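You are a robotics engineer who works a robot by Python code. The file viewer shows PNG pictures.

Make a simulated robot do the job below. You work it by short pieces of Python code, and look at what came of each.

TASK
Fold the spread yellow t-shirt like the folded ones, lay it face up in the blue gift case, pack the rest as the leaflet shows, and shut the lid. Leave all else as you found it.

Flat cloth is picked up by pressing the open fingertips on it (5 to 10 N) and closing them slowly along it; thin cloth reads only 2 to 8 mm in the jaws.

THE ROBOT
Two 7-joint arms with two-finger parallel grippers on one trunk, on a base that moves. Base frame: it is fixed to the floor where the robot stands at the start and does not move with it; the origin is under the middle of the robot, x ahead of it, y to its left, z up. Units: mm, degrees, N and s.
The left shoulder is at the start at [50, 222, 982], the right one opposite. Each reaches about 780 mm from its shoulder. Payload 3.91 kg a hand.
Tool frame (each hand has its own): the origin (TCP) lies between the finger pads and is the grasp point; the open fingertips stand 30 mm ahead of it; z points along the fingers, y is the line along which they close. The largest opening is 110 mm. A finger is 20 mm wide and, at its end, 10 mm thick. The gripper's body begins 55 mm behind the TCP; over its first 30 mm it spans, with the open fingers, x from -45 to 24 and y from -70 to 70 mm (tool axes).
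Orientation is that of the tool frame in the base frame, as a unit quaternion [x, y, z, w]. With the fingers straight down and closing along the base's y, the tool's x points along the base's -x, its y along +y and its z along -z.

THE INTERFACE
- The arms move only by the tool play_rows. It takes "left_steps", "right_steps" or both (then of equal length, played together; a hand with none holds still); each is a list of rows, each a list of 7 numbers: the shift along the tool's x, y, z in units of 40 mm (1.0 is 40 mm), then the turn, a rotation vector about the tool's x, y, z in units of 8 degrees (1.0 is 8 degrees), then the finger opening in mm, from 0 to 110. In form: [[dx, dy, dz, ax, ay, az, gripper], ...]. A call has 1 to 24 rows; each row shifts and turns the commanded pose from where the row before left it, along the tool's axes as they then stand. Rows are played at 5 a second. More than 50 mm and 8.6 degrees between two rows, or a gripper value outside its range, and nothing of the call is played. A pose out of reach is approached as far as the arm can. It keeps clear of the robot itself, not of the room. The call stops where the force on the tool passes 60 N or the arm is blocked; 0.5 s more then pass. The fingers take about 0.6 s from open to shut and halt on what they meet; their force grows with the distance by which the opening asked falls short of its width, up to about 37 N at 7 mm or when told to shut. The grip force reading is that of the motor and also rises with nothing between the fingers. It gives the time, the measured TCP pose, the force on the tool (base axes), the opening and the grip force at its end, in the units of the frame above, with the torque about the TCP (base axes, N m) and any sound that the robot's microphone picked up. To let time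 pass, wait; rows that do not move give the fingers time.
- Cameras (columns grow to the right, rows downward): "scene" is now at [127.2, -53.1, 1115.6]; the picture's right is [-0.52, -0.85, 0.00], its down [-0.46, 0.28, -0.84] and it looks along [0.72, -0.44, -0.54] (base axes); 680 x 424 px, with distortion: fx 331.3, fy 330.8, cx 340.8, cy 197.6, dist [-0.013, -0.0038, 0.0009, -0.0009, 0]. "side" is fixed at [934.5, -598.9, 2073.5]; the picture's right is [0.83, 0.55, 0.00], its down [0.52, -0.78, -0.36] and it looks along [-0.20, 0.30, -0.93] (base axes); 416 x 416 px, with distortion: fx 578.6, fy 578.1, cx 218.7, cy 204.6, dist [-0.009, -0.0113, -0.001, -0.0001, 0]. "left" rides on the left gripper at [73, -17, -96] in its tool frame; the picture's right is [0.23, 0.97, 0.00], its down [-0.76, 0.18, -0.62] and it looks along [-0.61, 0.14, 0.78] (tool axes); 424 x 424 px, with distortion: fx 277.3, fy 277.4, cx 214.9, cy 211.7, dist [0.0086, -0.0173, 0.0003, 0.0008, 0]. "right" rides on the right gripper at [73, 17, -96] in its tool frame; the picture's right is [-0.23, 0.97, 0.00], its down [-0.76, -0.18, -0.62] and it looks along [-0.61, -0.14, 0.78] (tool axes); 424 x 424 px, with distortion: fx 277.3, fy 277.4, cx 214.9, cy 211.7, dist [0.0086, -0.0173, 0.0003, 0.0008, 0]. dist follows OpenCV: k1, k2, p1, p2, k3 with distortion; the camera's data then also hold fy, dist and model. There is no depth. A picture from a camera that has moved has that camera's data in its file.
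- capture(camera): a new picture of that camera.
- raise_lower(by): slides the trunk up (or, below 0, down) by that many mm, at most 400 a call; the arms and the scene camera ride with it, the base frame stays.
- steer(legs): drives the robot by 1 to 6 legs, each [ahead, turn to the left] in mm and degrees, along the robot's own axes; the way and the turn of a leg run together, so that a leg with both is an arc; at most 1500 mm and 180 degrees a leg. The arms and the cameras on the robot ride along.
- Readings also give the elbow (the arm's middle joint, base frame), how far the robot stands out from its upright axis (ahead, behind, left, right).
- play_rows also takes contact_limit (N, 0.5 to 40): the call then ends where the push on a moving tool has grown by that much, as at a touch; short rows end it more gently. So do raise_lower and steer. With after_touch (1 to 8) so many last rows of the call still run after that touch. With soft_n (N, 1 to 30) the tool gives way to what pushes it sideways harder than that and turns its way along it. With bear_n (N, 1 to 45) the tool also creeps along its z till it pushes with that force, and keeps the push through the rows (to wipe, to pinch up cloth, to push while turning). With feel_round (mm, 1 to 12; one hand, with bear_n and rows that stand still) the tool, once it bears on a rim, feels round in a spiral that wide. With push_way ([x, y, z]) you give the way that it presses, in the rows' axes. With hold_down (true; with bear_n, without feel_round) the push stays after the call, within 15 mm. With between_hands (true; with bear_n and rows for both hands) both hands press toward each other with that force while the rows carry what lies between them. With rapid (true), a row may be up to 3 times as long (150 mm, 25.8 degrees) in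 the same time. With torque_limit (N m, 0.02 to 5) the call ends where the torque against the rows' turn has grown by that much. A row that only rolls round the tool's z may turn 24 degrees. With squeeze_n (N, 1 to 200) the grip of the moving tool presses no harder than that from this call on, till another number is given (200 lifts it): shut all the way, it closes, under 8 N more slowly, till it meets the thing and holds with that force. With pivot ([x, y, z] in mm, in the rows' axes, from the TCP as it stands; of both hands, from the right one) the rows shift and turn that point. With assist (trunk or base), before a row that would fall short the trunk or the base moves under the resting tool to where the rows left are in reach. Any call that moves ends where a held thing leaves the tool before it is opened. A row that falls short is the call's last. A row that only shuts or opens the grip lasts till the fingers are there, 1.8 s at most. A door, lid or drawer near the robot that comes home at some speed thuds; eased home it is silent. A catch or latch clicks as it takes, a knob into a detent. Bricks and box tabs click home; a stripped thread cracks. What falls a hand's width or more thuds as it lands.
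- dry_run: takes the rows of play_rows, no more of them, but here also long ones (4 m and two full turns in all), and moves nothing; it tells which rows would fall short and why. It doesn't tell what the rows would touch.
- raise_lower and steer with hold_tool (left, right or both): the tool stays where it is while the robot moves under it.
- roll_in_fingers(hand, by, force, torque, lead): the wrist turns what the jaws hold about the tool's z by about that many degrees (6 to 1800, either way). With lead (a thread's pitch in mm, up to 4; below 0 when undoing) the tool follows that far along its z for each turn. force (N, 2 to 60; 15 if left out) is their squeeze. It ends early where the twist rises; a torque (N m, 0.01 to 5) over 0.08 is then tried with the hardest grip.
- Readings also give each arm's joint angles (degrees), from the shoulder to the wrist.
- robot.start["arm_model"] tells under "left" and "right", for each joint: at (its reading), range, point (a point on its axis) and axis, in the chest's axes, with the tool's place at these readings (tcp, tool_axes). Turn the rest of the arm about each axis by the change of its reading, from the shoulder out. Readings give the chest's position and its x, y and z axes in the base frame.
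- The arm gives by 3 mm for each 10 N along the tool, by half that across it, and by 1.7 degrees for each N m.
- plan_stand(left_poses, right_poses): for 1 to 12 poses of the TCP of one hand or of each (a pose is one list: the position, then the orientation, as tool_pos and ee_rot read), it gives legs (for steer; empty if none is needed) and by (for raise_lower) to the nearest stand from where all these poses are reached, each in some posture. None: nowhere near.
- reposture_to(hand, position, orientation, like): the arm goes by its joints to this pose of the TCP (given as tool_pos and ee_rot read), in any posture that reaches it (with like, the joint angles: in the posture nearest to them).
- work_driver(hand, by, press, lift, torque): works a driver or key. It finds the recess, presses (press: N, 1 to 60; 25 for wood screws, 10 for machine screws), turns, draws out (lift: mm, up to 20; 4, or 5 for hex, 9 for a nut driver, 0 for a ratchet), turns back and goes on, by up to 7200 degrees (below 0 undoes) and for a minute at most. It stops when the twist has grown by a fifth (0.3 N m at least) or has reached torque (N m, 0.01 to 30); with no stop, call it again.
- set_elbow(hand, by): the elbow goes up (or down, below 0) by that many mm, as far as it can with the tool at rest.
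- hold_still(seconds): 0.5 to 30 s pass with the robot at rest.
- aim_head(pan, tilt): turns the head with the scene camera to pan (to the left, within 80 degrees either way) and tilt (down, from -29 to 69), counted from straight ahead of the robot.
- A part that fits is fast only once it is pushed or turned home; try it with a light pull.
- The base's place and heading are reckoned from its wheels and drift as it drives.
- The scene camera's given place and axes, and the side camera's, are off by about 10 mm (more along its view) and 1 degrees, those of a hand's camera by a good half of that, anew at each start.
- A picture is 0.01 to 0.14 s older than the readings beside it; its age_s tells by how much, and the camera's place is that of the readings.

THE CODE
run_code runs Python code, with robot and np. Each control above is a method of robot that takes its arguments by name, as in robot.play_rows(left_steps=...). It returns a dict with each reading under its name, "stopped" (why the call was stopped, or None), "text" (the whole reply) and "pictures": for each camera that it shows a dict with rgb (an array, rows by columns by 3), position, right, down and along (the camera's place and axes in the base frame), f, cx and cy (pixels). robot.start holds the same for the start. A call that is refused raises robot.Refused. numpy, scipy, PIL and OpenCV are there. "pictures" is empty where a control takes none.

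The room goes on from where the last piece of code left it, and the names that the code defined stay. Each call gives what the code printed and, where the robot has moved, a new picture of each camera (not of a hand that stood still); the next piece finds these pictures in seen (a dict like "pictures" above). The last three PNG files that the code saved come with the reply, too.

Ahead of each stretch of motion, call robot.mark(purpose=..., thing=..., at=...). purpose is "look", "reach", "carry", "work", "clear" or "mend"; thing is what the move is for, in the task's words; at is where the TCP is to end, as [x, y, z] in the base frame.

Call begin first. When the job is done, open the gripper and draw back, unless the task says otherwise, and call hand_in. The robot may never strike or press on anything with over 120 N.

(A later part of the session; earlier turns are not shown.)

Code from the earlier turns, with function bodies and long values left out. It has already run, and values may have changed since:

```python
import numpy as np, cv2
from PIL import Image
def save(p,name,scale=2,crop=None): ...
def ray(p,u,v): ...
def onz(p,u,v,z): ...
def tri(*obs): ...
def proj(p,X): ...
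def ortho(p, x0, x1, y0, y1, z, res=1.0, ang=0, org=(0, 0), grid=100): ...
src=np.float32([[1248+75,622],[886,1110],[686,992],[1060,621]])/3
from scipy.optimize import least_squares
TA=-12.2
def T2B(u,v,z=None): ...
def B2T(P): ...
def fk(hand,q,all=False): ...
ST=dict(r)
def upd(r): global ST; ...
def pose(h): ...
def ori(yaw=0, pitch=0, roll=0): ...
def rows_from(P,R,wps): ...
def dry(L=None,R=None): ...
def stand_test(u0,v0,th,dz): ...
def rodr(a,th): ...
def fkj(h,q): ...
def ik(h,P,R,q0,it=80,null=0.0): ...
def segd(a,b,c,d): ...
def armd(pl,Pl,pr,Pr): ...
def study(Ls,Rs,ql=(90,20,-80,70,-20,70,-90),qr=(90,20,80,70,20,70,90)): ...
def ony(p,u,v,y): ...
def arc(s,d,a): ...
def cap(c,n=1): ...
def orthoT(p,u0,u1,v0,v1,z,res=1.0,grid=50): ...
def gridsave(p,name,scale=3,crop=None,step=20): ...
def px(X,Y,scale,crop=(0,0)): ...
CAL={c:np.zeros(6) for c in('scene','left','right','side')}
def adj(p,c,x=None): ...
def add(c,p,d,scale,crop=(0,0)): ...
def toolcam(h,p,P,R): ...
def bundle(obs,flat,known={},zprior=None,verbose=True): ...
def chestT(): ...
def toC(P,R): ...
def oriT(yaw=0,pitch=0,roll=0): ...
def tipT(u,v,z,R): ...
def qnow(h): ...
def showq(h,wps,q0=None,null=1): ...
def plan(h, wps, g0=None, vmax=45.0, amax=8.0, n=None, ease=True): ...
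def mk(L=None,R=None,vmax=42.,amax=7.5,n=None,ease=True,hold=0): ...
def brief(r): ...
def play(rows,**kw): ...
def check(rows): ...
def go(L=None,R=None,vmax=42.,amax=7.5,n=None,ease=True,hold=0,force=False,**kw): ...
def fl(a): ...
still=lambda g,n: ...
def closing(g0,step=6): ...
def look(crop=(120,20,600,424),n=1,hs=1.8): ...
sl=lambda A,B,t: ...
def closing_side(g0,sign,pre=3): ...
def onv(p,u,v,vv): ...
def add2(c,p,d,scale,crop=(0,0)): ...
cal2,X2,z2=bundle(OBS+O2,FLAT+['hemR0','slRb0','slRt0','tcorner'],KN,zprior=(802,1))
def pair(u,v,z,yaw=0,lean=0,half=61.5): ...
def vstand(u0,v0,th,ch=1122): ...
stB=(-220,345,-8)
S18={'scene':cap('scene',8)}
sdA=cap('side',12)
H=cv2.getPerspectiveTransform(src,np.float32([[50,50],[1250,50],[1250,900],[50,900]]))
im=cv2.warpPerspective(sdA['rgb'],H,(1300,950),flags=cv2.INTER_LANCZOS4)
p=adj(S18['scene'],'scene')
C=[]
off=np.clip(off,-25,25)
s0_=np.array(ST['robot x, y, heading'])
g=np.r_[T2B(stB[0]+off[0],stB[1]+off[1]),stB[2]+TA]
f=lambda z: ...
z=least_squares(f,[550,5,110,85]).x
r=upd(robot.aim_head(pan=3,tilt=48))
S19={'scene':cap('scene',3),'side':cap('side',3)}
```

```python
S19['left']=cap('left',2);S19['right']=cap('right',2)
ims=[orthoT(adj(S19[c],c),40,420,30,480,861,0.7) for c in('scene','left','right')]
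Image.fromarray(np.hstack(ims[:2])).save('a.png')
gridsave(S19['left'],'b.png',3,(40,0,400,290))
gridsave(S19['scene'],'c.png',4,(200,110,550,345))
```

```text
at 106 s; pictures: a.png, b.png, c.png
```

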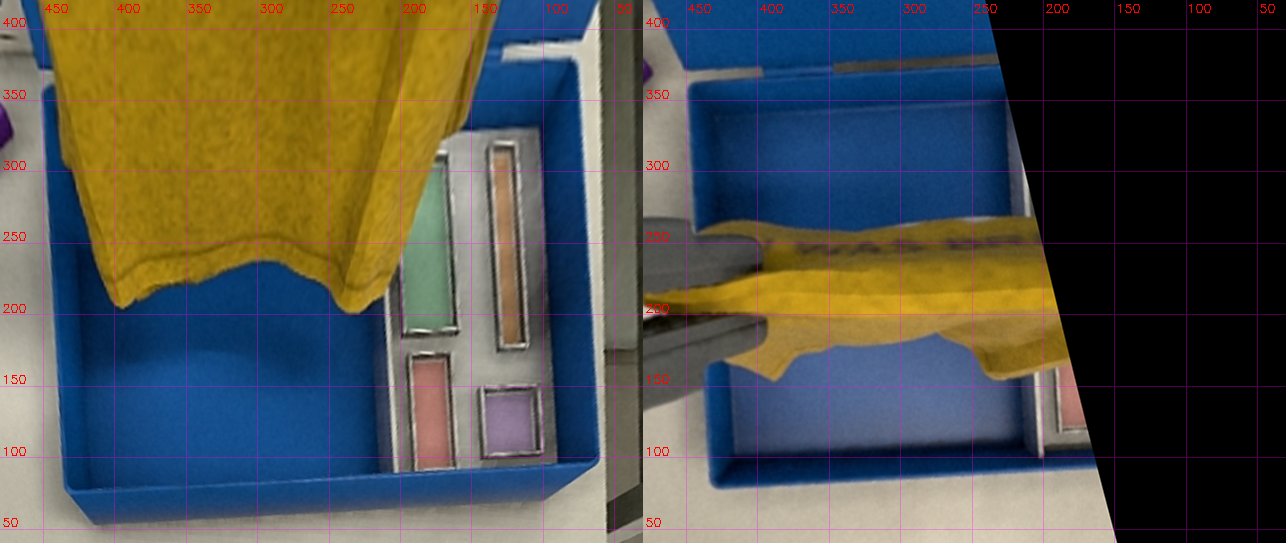

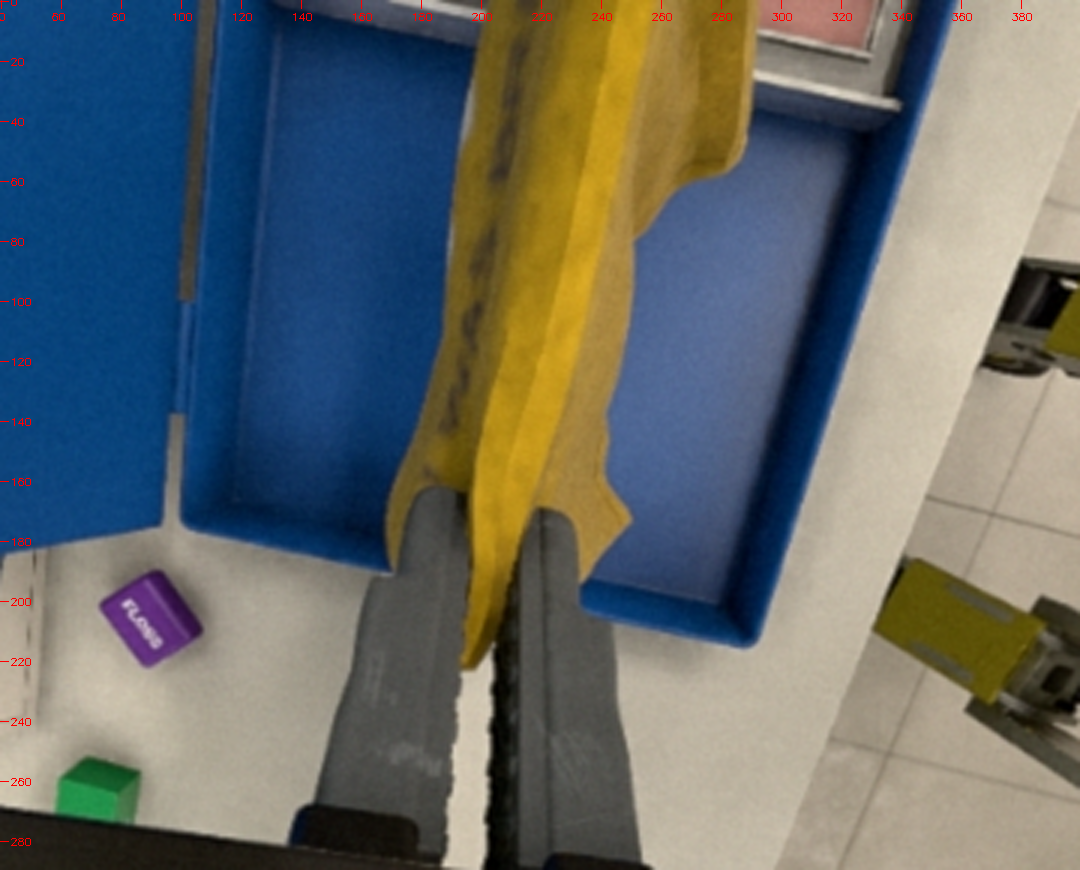

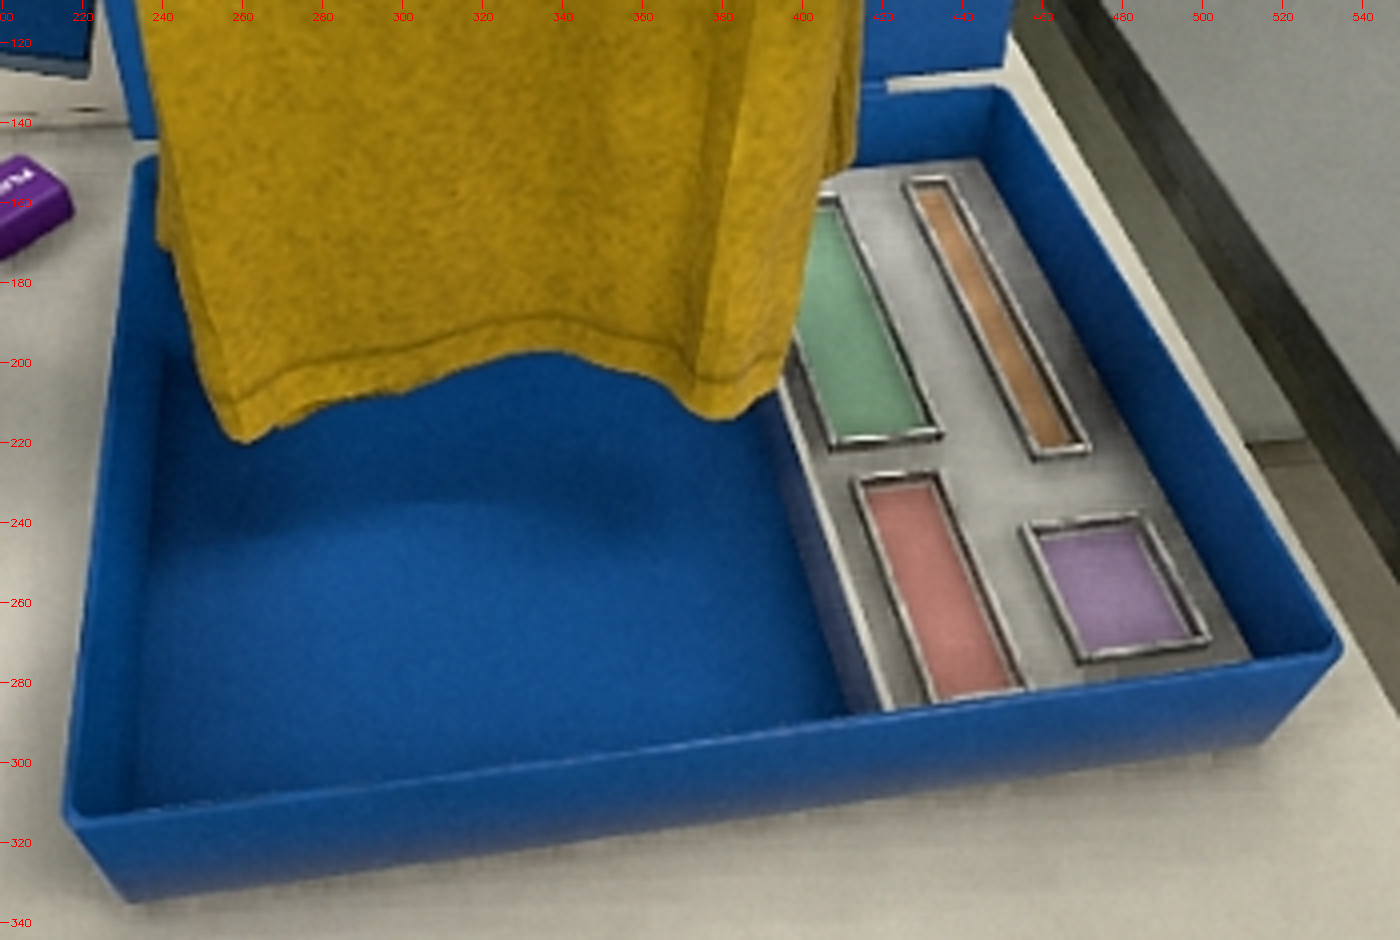

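```python
CY=2.9
vc=lambda u:315+(u-85)*np.tan(np.radians(CY))
W=[pair(u,vc(u),z,CY,ln) for u,z,ln in[(265,1090,10),(320,1045,13),(350,1018,15)]]
r=go([(*w[0],0) for w in W],[(*w[1],0) for w in W],vmax=18,amax=4,hold=2)
def look2(crop=(150,0,600,380),sc=(60,100,320,360)):
    S={c:cap(c,2) for c in('scene','left','right','side')}
    save(S['scene'],'a.png',2.5,crop)
    Image.fromarray(cv2.resize(np.hstack([S['left']['rgb'][:300],S['right']['rgb'][:300]]),None,fx=1.8,fy=1.8,interpolation=cv2.INTER_CUBIC)).save('b.png')
    save(S['side'],'c.png',4,sc)
    return S
if r: S20=look2()
W2=[pair(u,vc(u),z,CY,ln) for u,z,ln in[(335,998,15),(245,908,12),(170,838,9),(145,824,8)]]
rows=mk([(*w[0],0) for w in W2],[(*w[1],0) for w in W2],vmax=18,amax=4,hold=1);check(rows)
```

```text
dry: every row is in reach
t 109.3 stopped: None
  left tipT [ 346.8  389.2 1017.4] F [-2.3, -1.0, 1.2] w 6.6 gf 22.8 q [115.0, 42.0, -107.0, 92.0, -74.0, 65.0, -33.0]
  right tipT [ 353.2  267.4 1017.8] F [0.0, 1.0, -0.3] w 7.2 gf 22.1 q [90.0, 11.0, -69.0, 65.0, 87.0, -85.0, -52.0]
   ["left joints allow a turn about the tool's z of: [140.0, -220.0]", "right joints allow a turn about the tool's z of: [220.0, -120.0]"]
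dry: every row is in reach
at 111 s; pictures: scene, right, left, side, a.png, b.png, c.png
```

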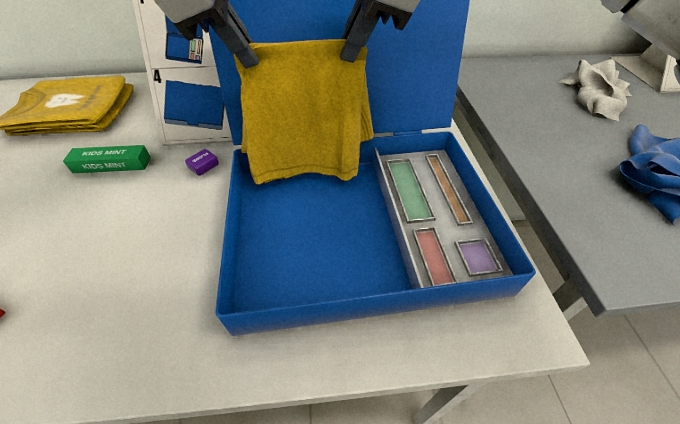

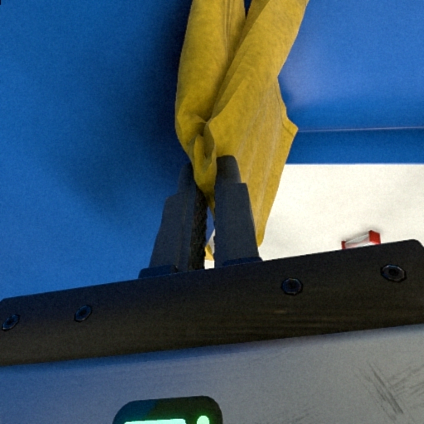

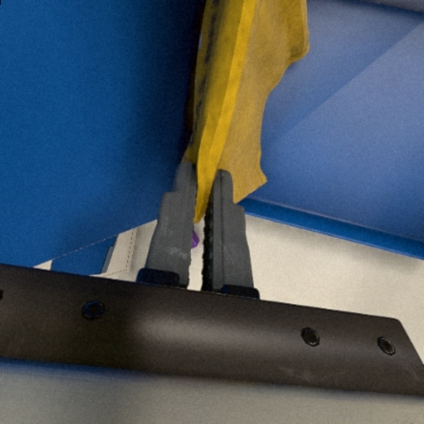

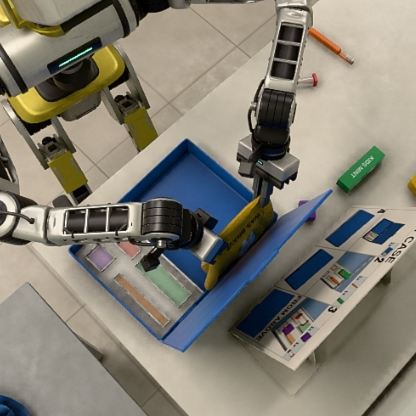

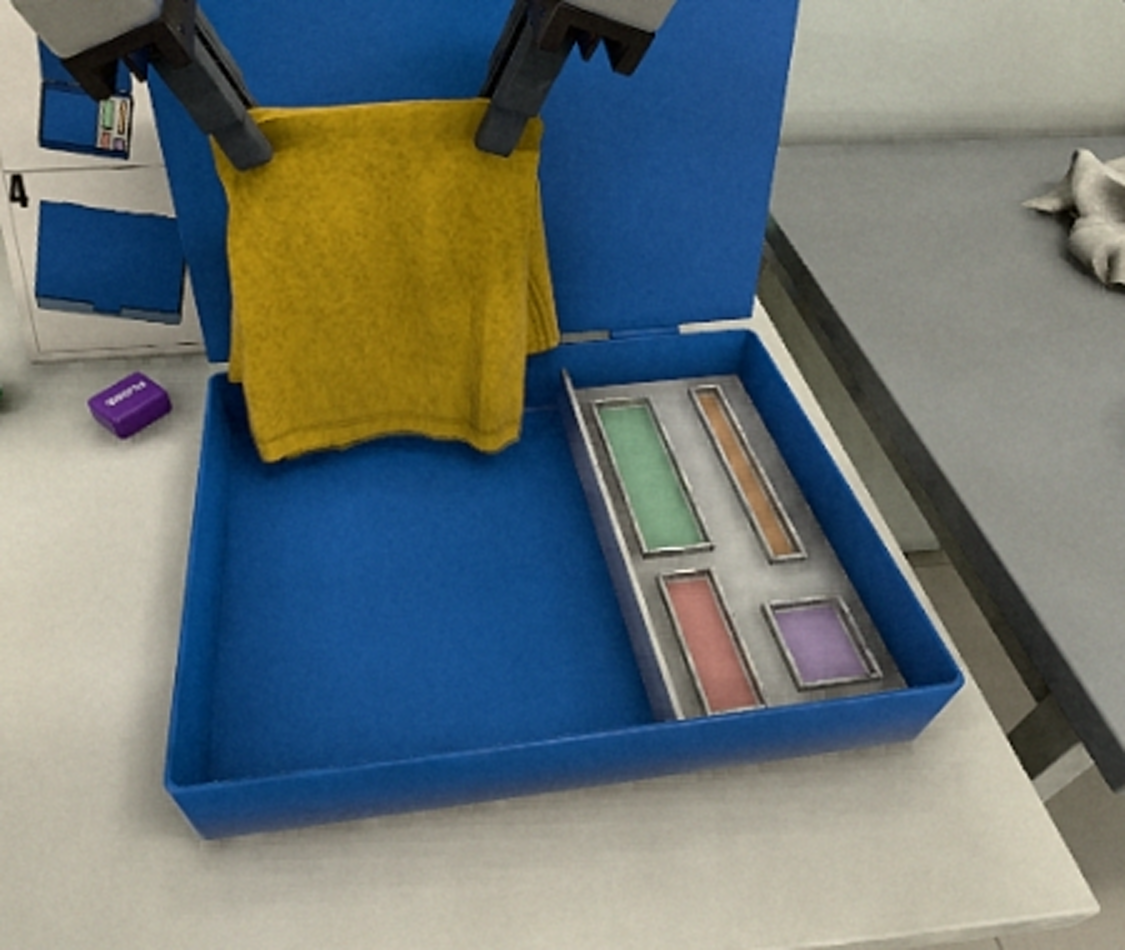

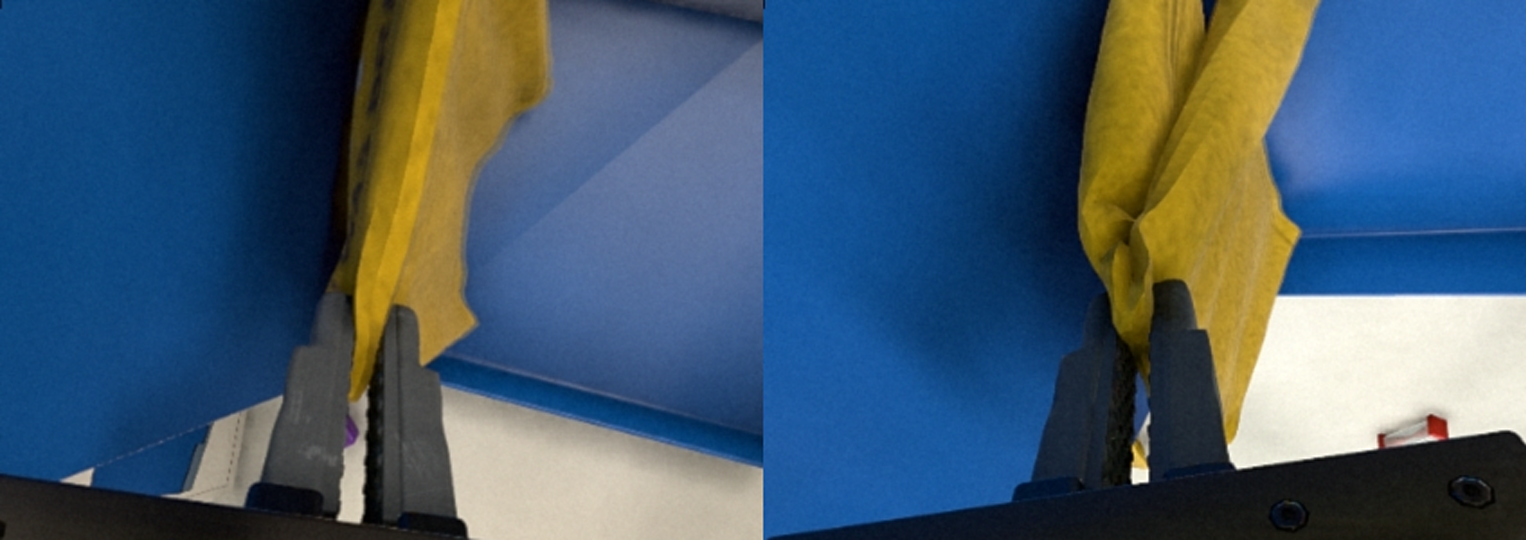

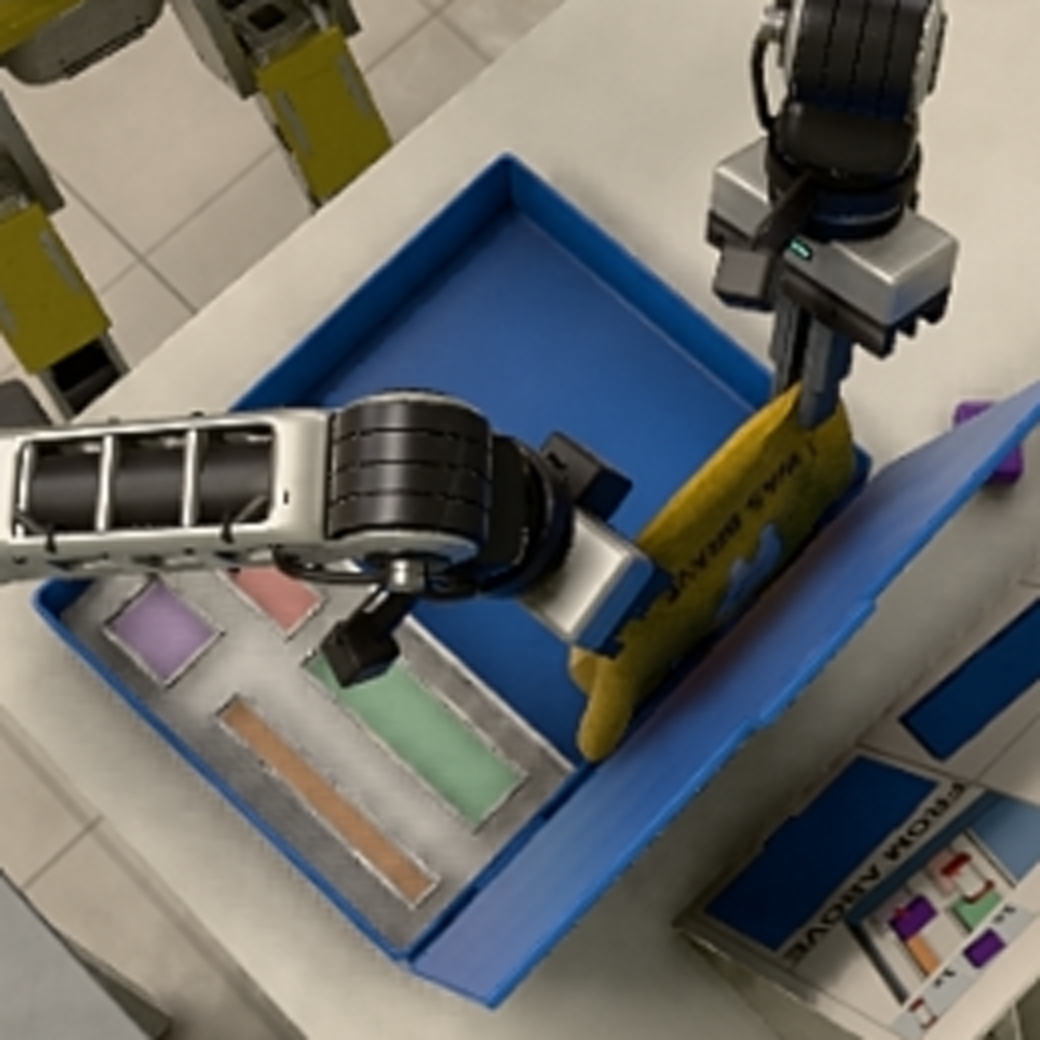

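```python
ps,pl,pr,pd=[adj(S20[c],c) for c in('scene','left','right','side')]
x,e=tri((ps,*px(270,462,2.5,(150,0))),(pl,*px(477,323,1.8)),(pr,*px(1301-763,234,1.8)));print('hem left',B2T(x),e)
for n,q in dict(center=(400,435),right=(492,453),right2=(520,440)).items(): print(n,B2T(onz(ps,*px(*q,2.5,(150,0)),x[2])))
x,e=tri((ps,*px(555,346,2.5,(150,0))),(pd,*px(594,760,4,(60,100))));print('chest right',B2T(x),e)
x,e=tri((ps,*px(752,331,2.5,(150,0))),(pd,*px(404,962,4,(60,100))));print('case BR',B2T(x),e)
x,e=tri((ps,*px(565,370,2.5,(150,0))),(pd,*px(574,768,4,(60,100))));print('divider back',B2T(x),e)
S20['scene']=cap('scene',4);save(S20['scene'],'a.png',8,(225,90,395,195))
```

```text
hem left [304.3 411.2 832.7] [1.8, 3.8, 2.7]
center [320.3 328.1 832.7]
right [298.3 268.9 832.7]
right2 [308.9 249.3 832.7]
chest right [367.3 219.  863.3] [0.2, 0.2]
case BR [374.6  76.7 861.8] [1.3, 1.3]
divider back [360.3 211.4 847.3] [0.8, 0.8]
at 111 s; pictures: a.png
```

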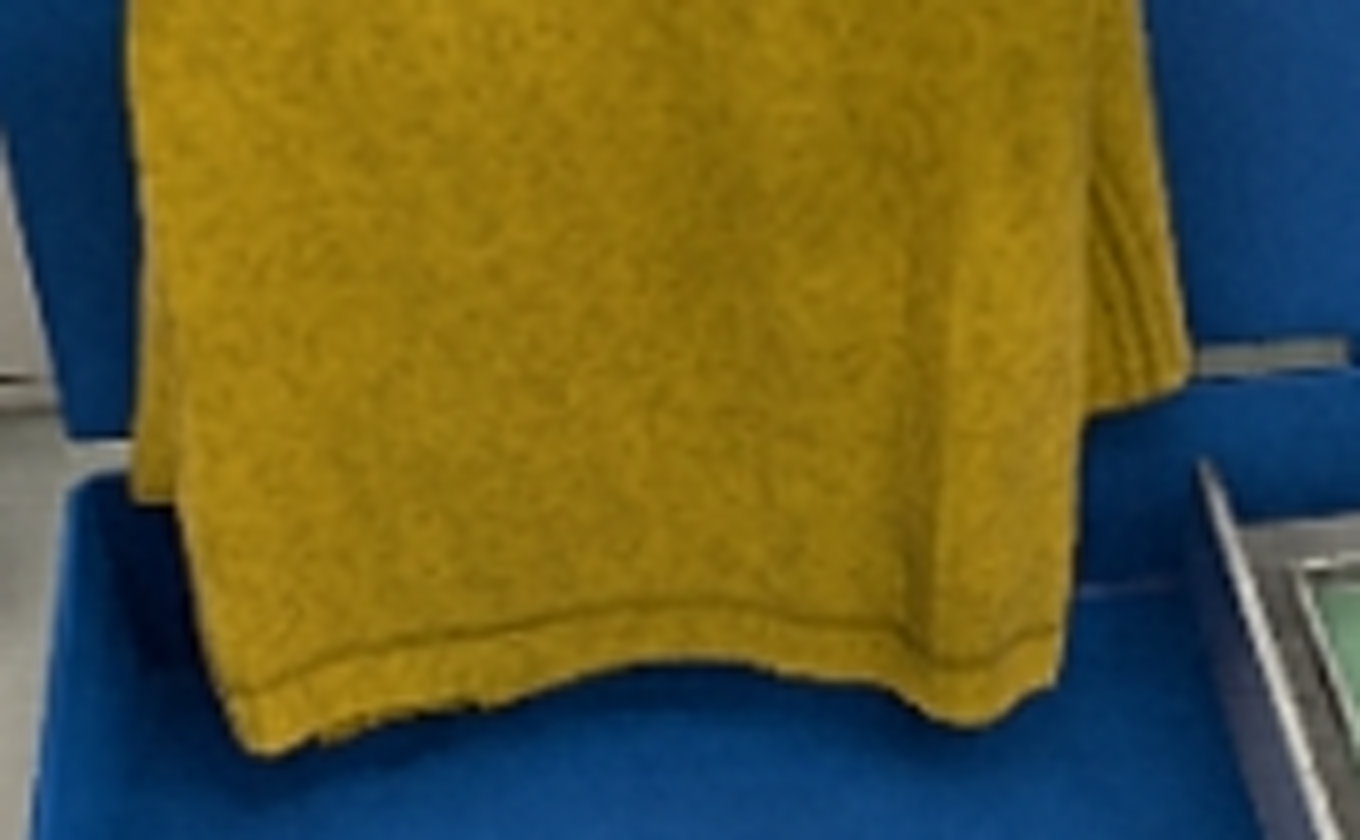

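```python
vc=lambda u:318+(u-85)*np.tan(np.radians(CY))
W=[pair(u,vc(u),z,CY,ln) for u,z,ln in[(339,1005,17),(362,991,21),(322,984,19),(275,978,16),(228,958,13)]]
r=go([(*w[0],0) for w in W],[(*w[1],0) for w in W],vmax=13,amax=3,hold=1,ease=False)
if r: S21=look2()
```

```text
dry: every row is in reach
t 113.7 stopped: None
  left tipT [225.1 386.3 958.1] F [0.2, -2.1, 0.5] w 6.6 gf 23.2 q [117.0, 51.0, -113.0, 123.0, -86.0, 58.0, -10.0]
  right tipT [231.2 262.8 957.2] F [0.5, 1.4, 1.1] w 7.2 gf 21.4 q [82.0, 28.0, -73.0, 104.0, 84.0, -80.0, -30.0]
   ["left joints allow a turn about the tool's z of: [160.0, -180.0]", "right joints allow a turn about the tool's z of: [200.0, -140.0]"]
at 114 s; pictures: scene, right, left, side, a.png, b.png, c.png
```

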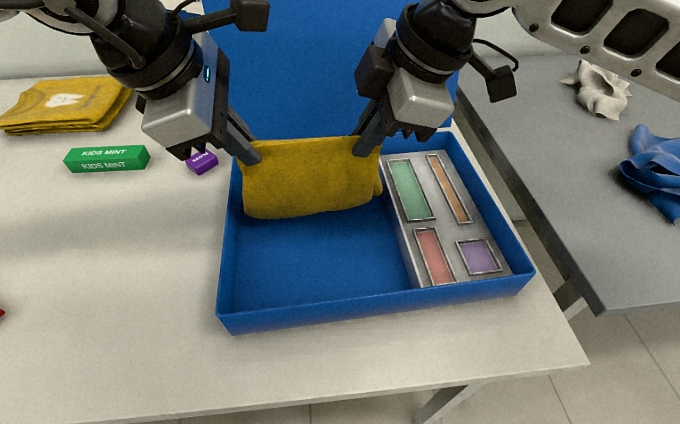

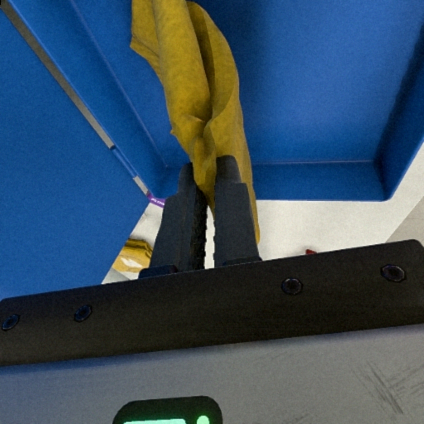

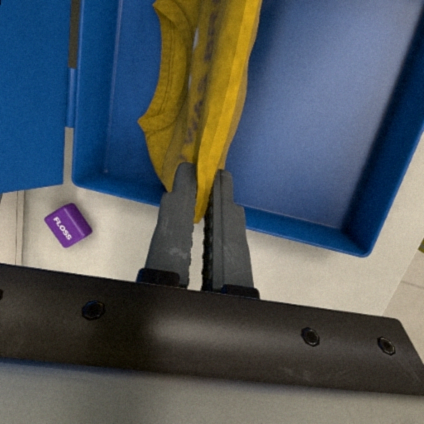

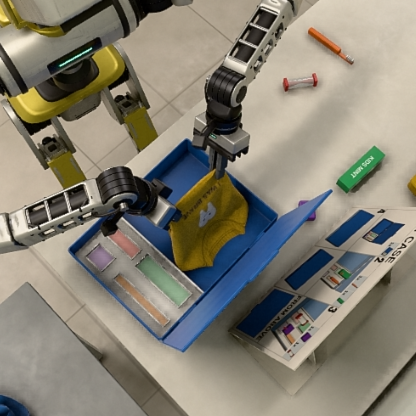

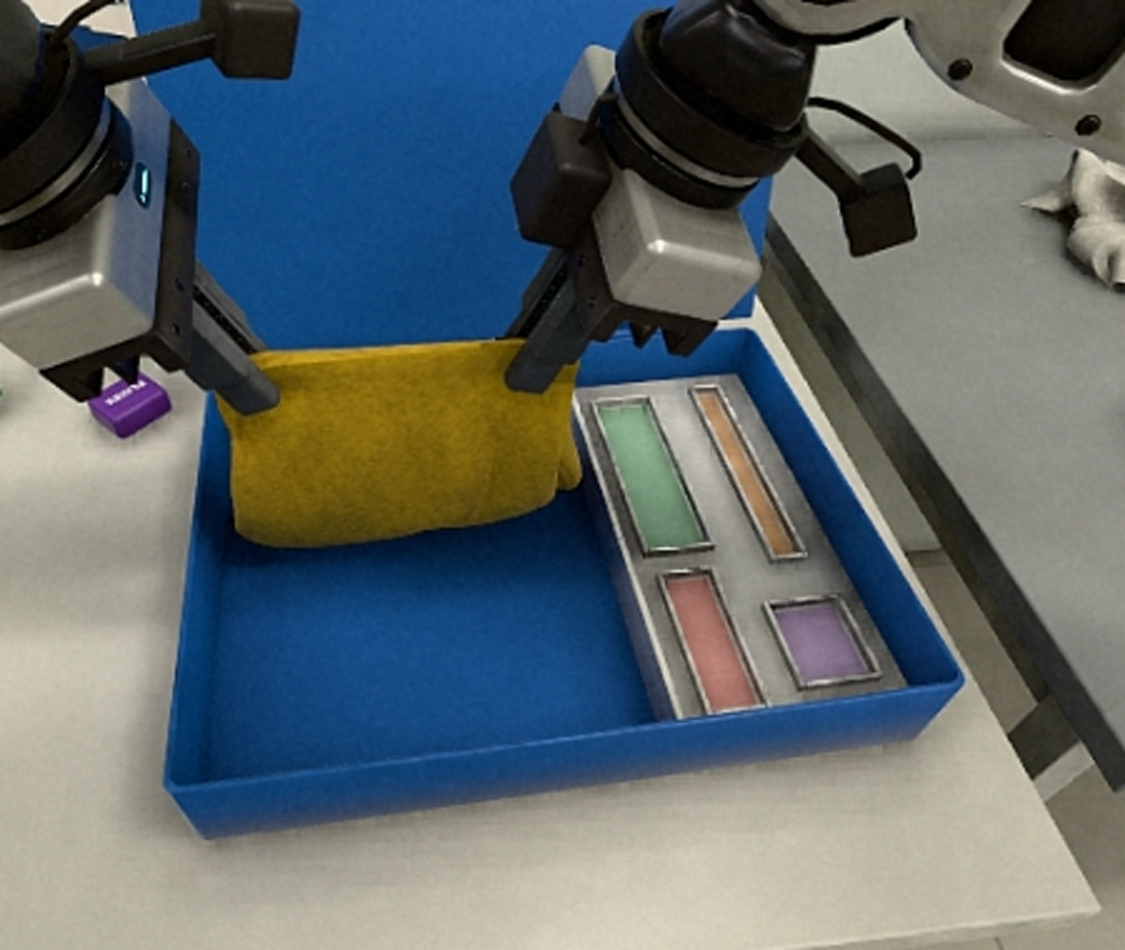

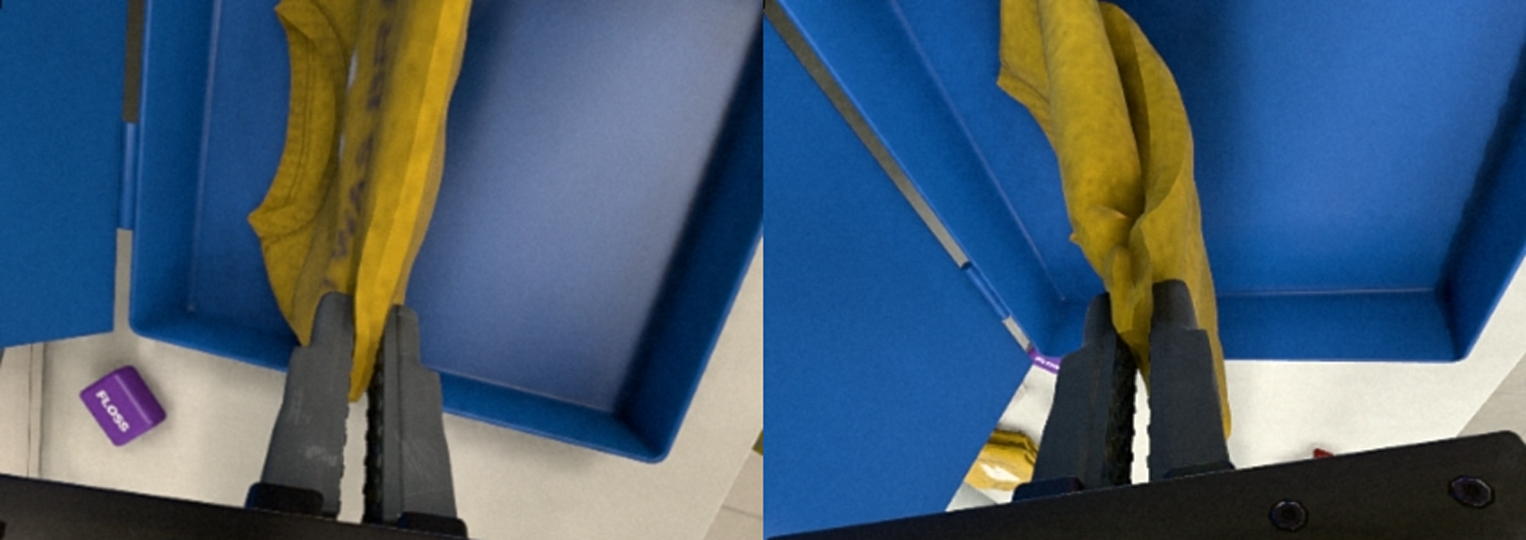

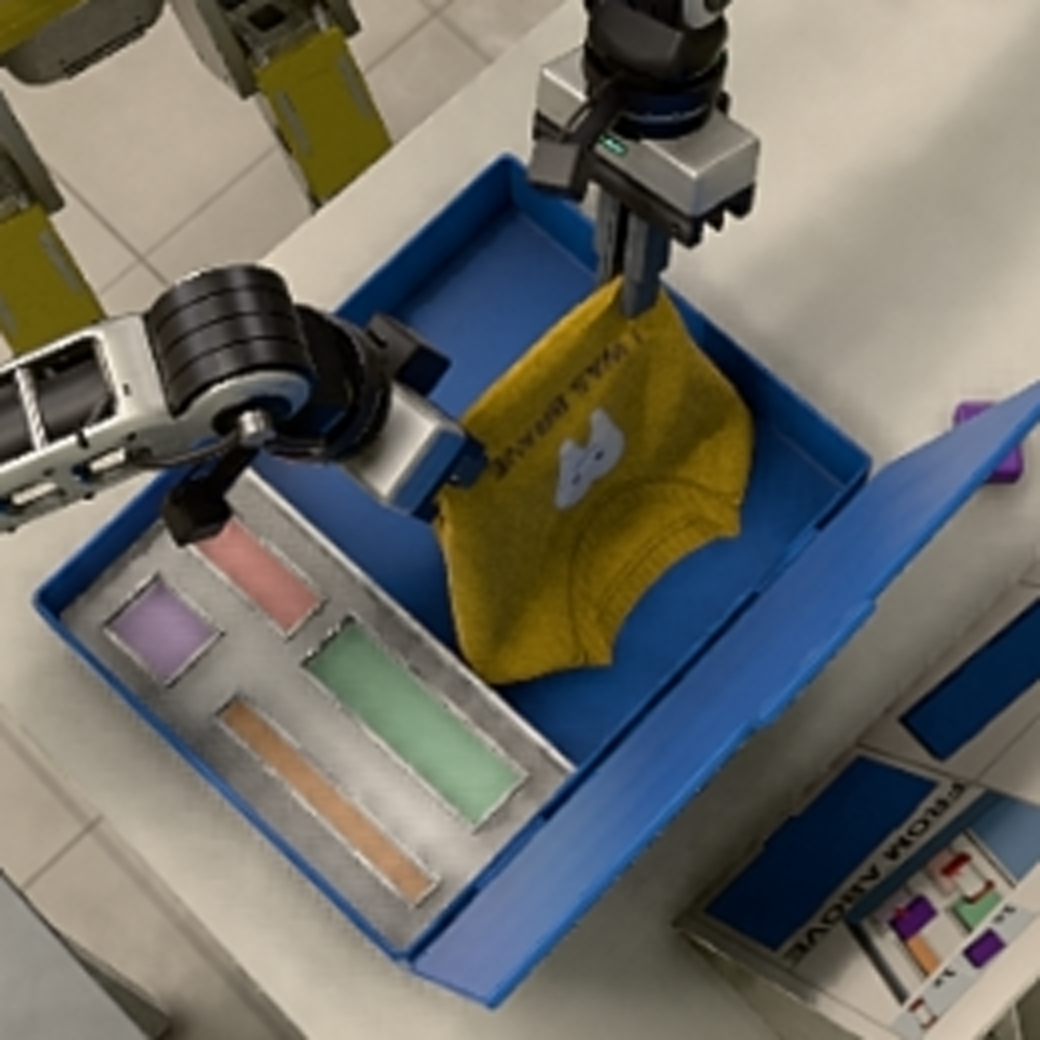

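```python
ps,pl,pr,pd=[adj(S21[c],c) for c in('scene','left','right','side')]
x,e=tri((pl,*px(248,219,1.8)),(pd,*px(739,536,4,(60,100))));print('neck L',B2T(x),e)
x,e=tri((pl,*px(277,8,1.8)),(pd,*px(612,665,4,(60,100))),(pr,*px(1001-763,85,1.8)));print('neck R',B2T(x),e)
x,e=tri((ps,*px(580,485,2.5,(150,0))),(pd,*px(490,685,4,(60,100))));print('shoulder R',B2T(x),e)
print('shoulder L',B2T(onz(pd,*px(753,425,4,(60,100)),830)))
for q in[(240,530),(300,547),(400,538),(520,513),(555,490)]: print('belly',B2T(onz(ps,*px(*q,2.5,(150,0)),812)))
save(S21['side'],'a.png',9,(150,160,270,290))
```

```text
neck L [324.8 377.4 817.1] [1.6, 1.6]
neck R [329.  271.8 813.7] [2.3, 1.9, 1.3]
shoulder R [286.  213.2 810.4] [2.2, 2.2]
shoulder L [285.5 426.2 830. ]
belly [263.5 431.1 812. ]
belly [246.6 392.9 812. ]
belly [248.5 331.2 812. ]
belly [262.7 254.1 812. ]
belly [280.7 228.7 812. ]
at 114 s; pictures: a.png
```

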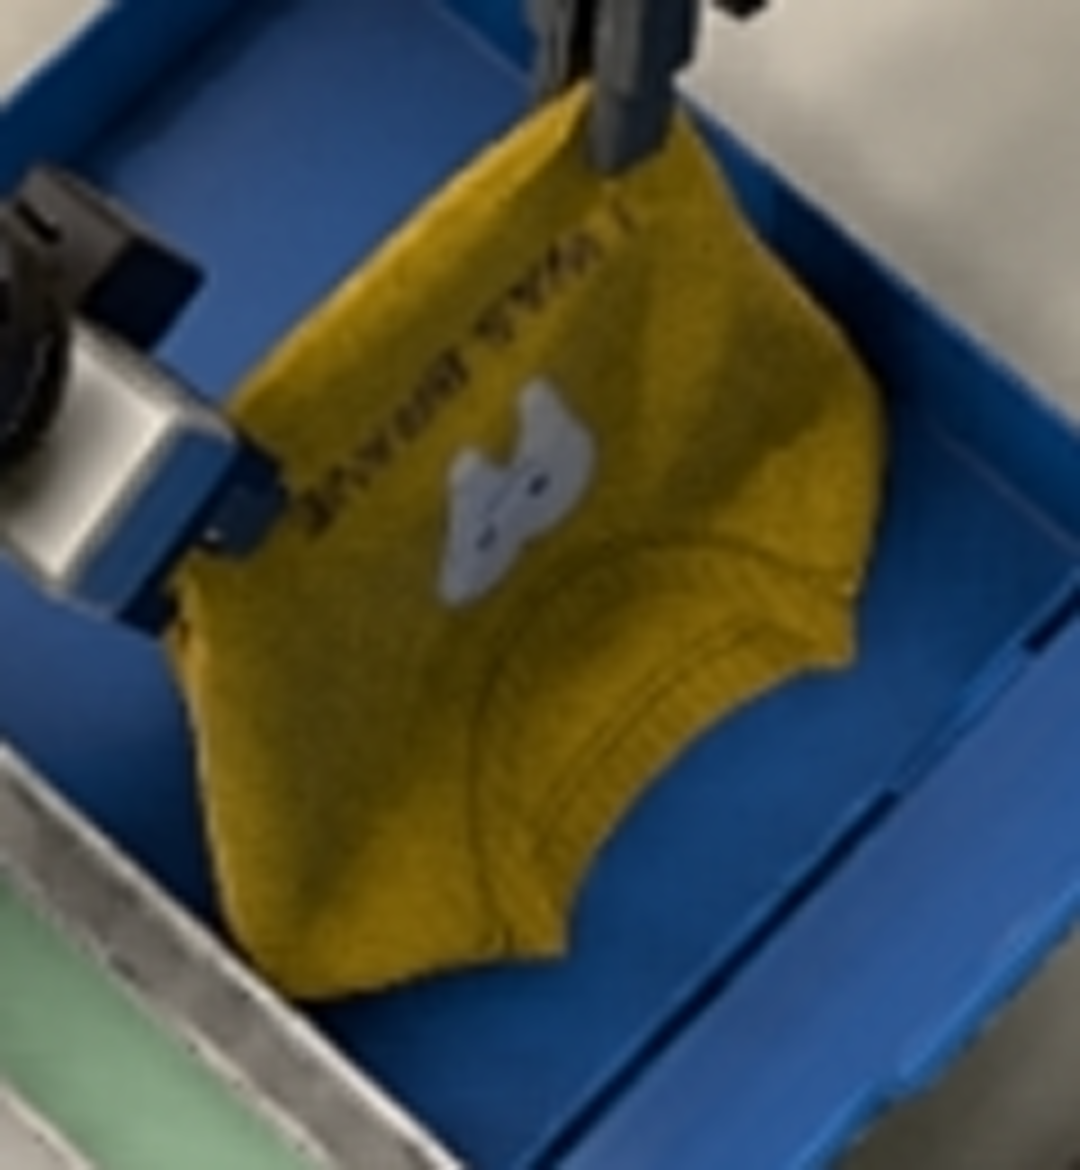

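```python
vc=lambda u:319+(u-85)*np.tan(np.radians(CY))
W=[pair(u,vc(u),z,CY,ln) for u,z,ln in[(182,900,10),(146,850,6),(130,826,4)]]
r=go([(*w[0],0) for w in W],[(*w[1],0) for w in W],vmax=15,amax=3,hold=1)
if r: S22=look2()
```

```text
dry: every row is in reach
t 116.9 stopped: None
  left tipT [126.7 383.6 825.9] F [0.7, -0.9, 1.8] w 6.6 gf 22.8 q [100.0, 49.0, -122.0, 134.0, -112.0, 49.0, 12.0]
  right tipT [132.2 259.8 827.3] F [1.8, 0.0, 1.6] w 7.2 gf 21.4 q [67.0, 34.0, -82.0, 117.0, 74.0, -74.0, -22.0]
   ["left joints allow a turn about the tool's z of: [190.0, -170.0]", "right joints allow a turn about the tool's z of: [220.0, -150.0]"]
at 117 s; pictures: scene, right, left, side, a.png, b.png, c.png
```

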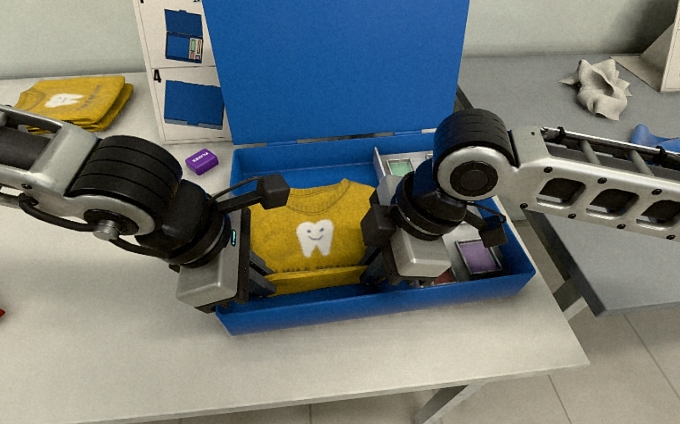

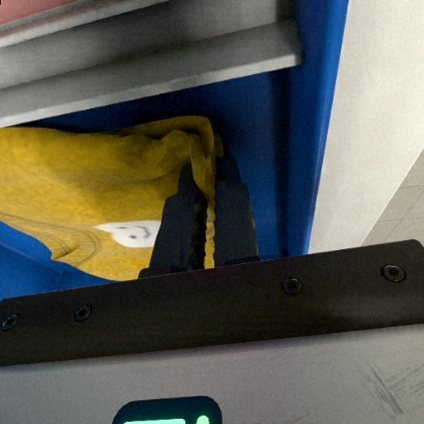

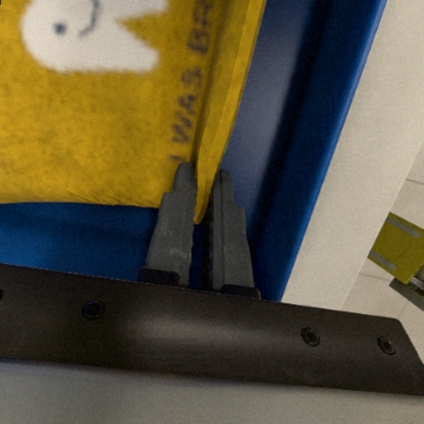

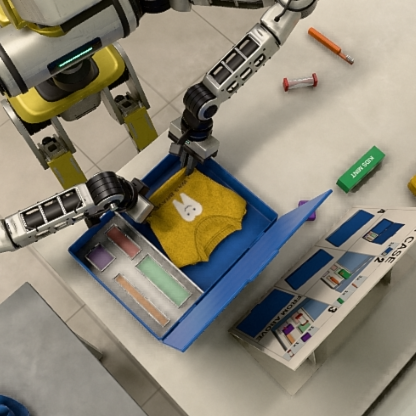

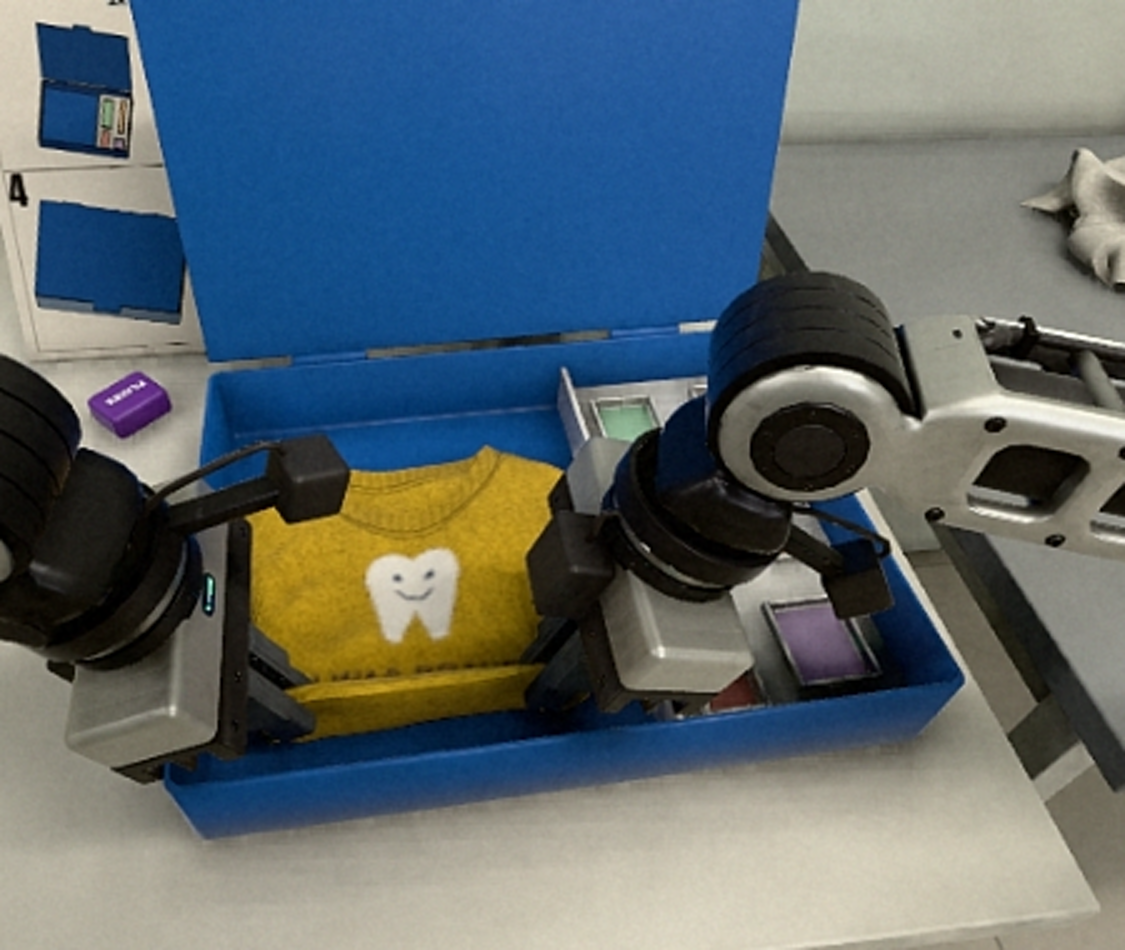

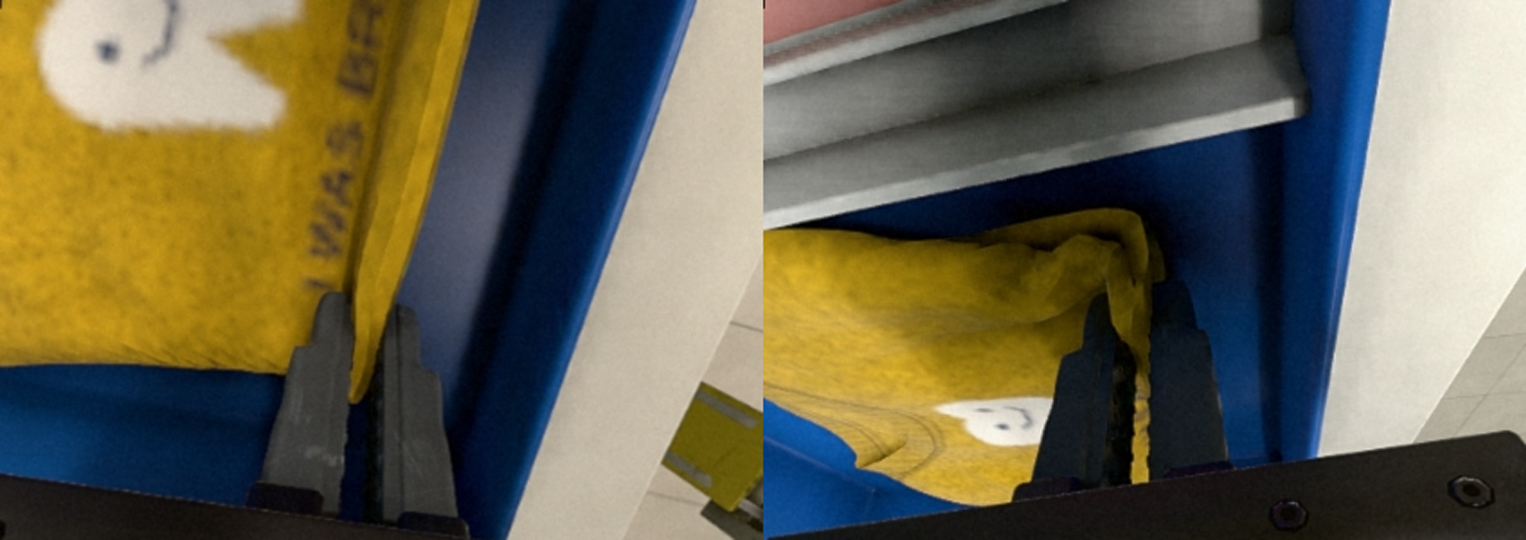

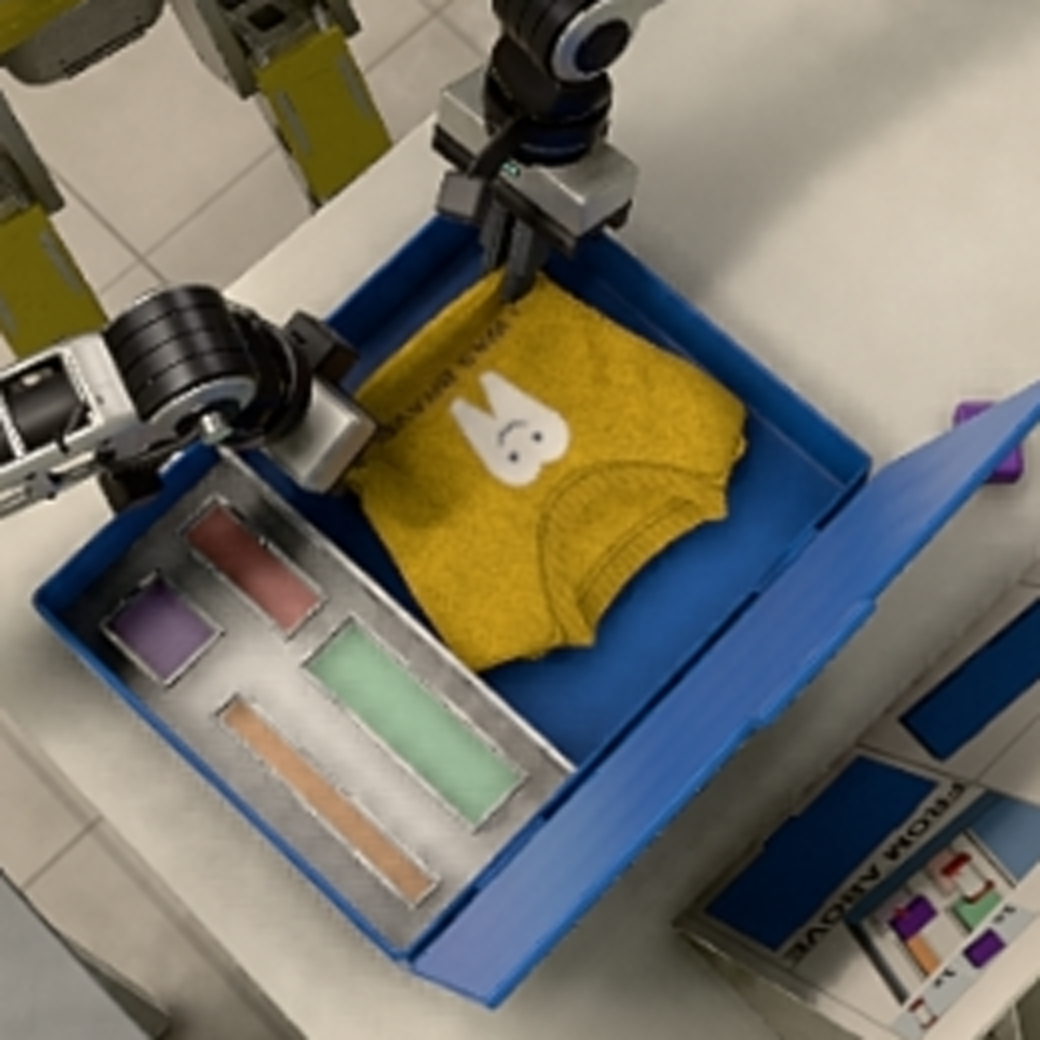

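```python
S22['side']=cap('side',6)
ims=[orthoT(adj(S22[c],c),60,380,180,470,817,0.4) for c in('side','scene')]
Image.fromarray(np.hstack(ims)).save('a.png')
```

```text
at 117 s; pictures: a.png
```

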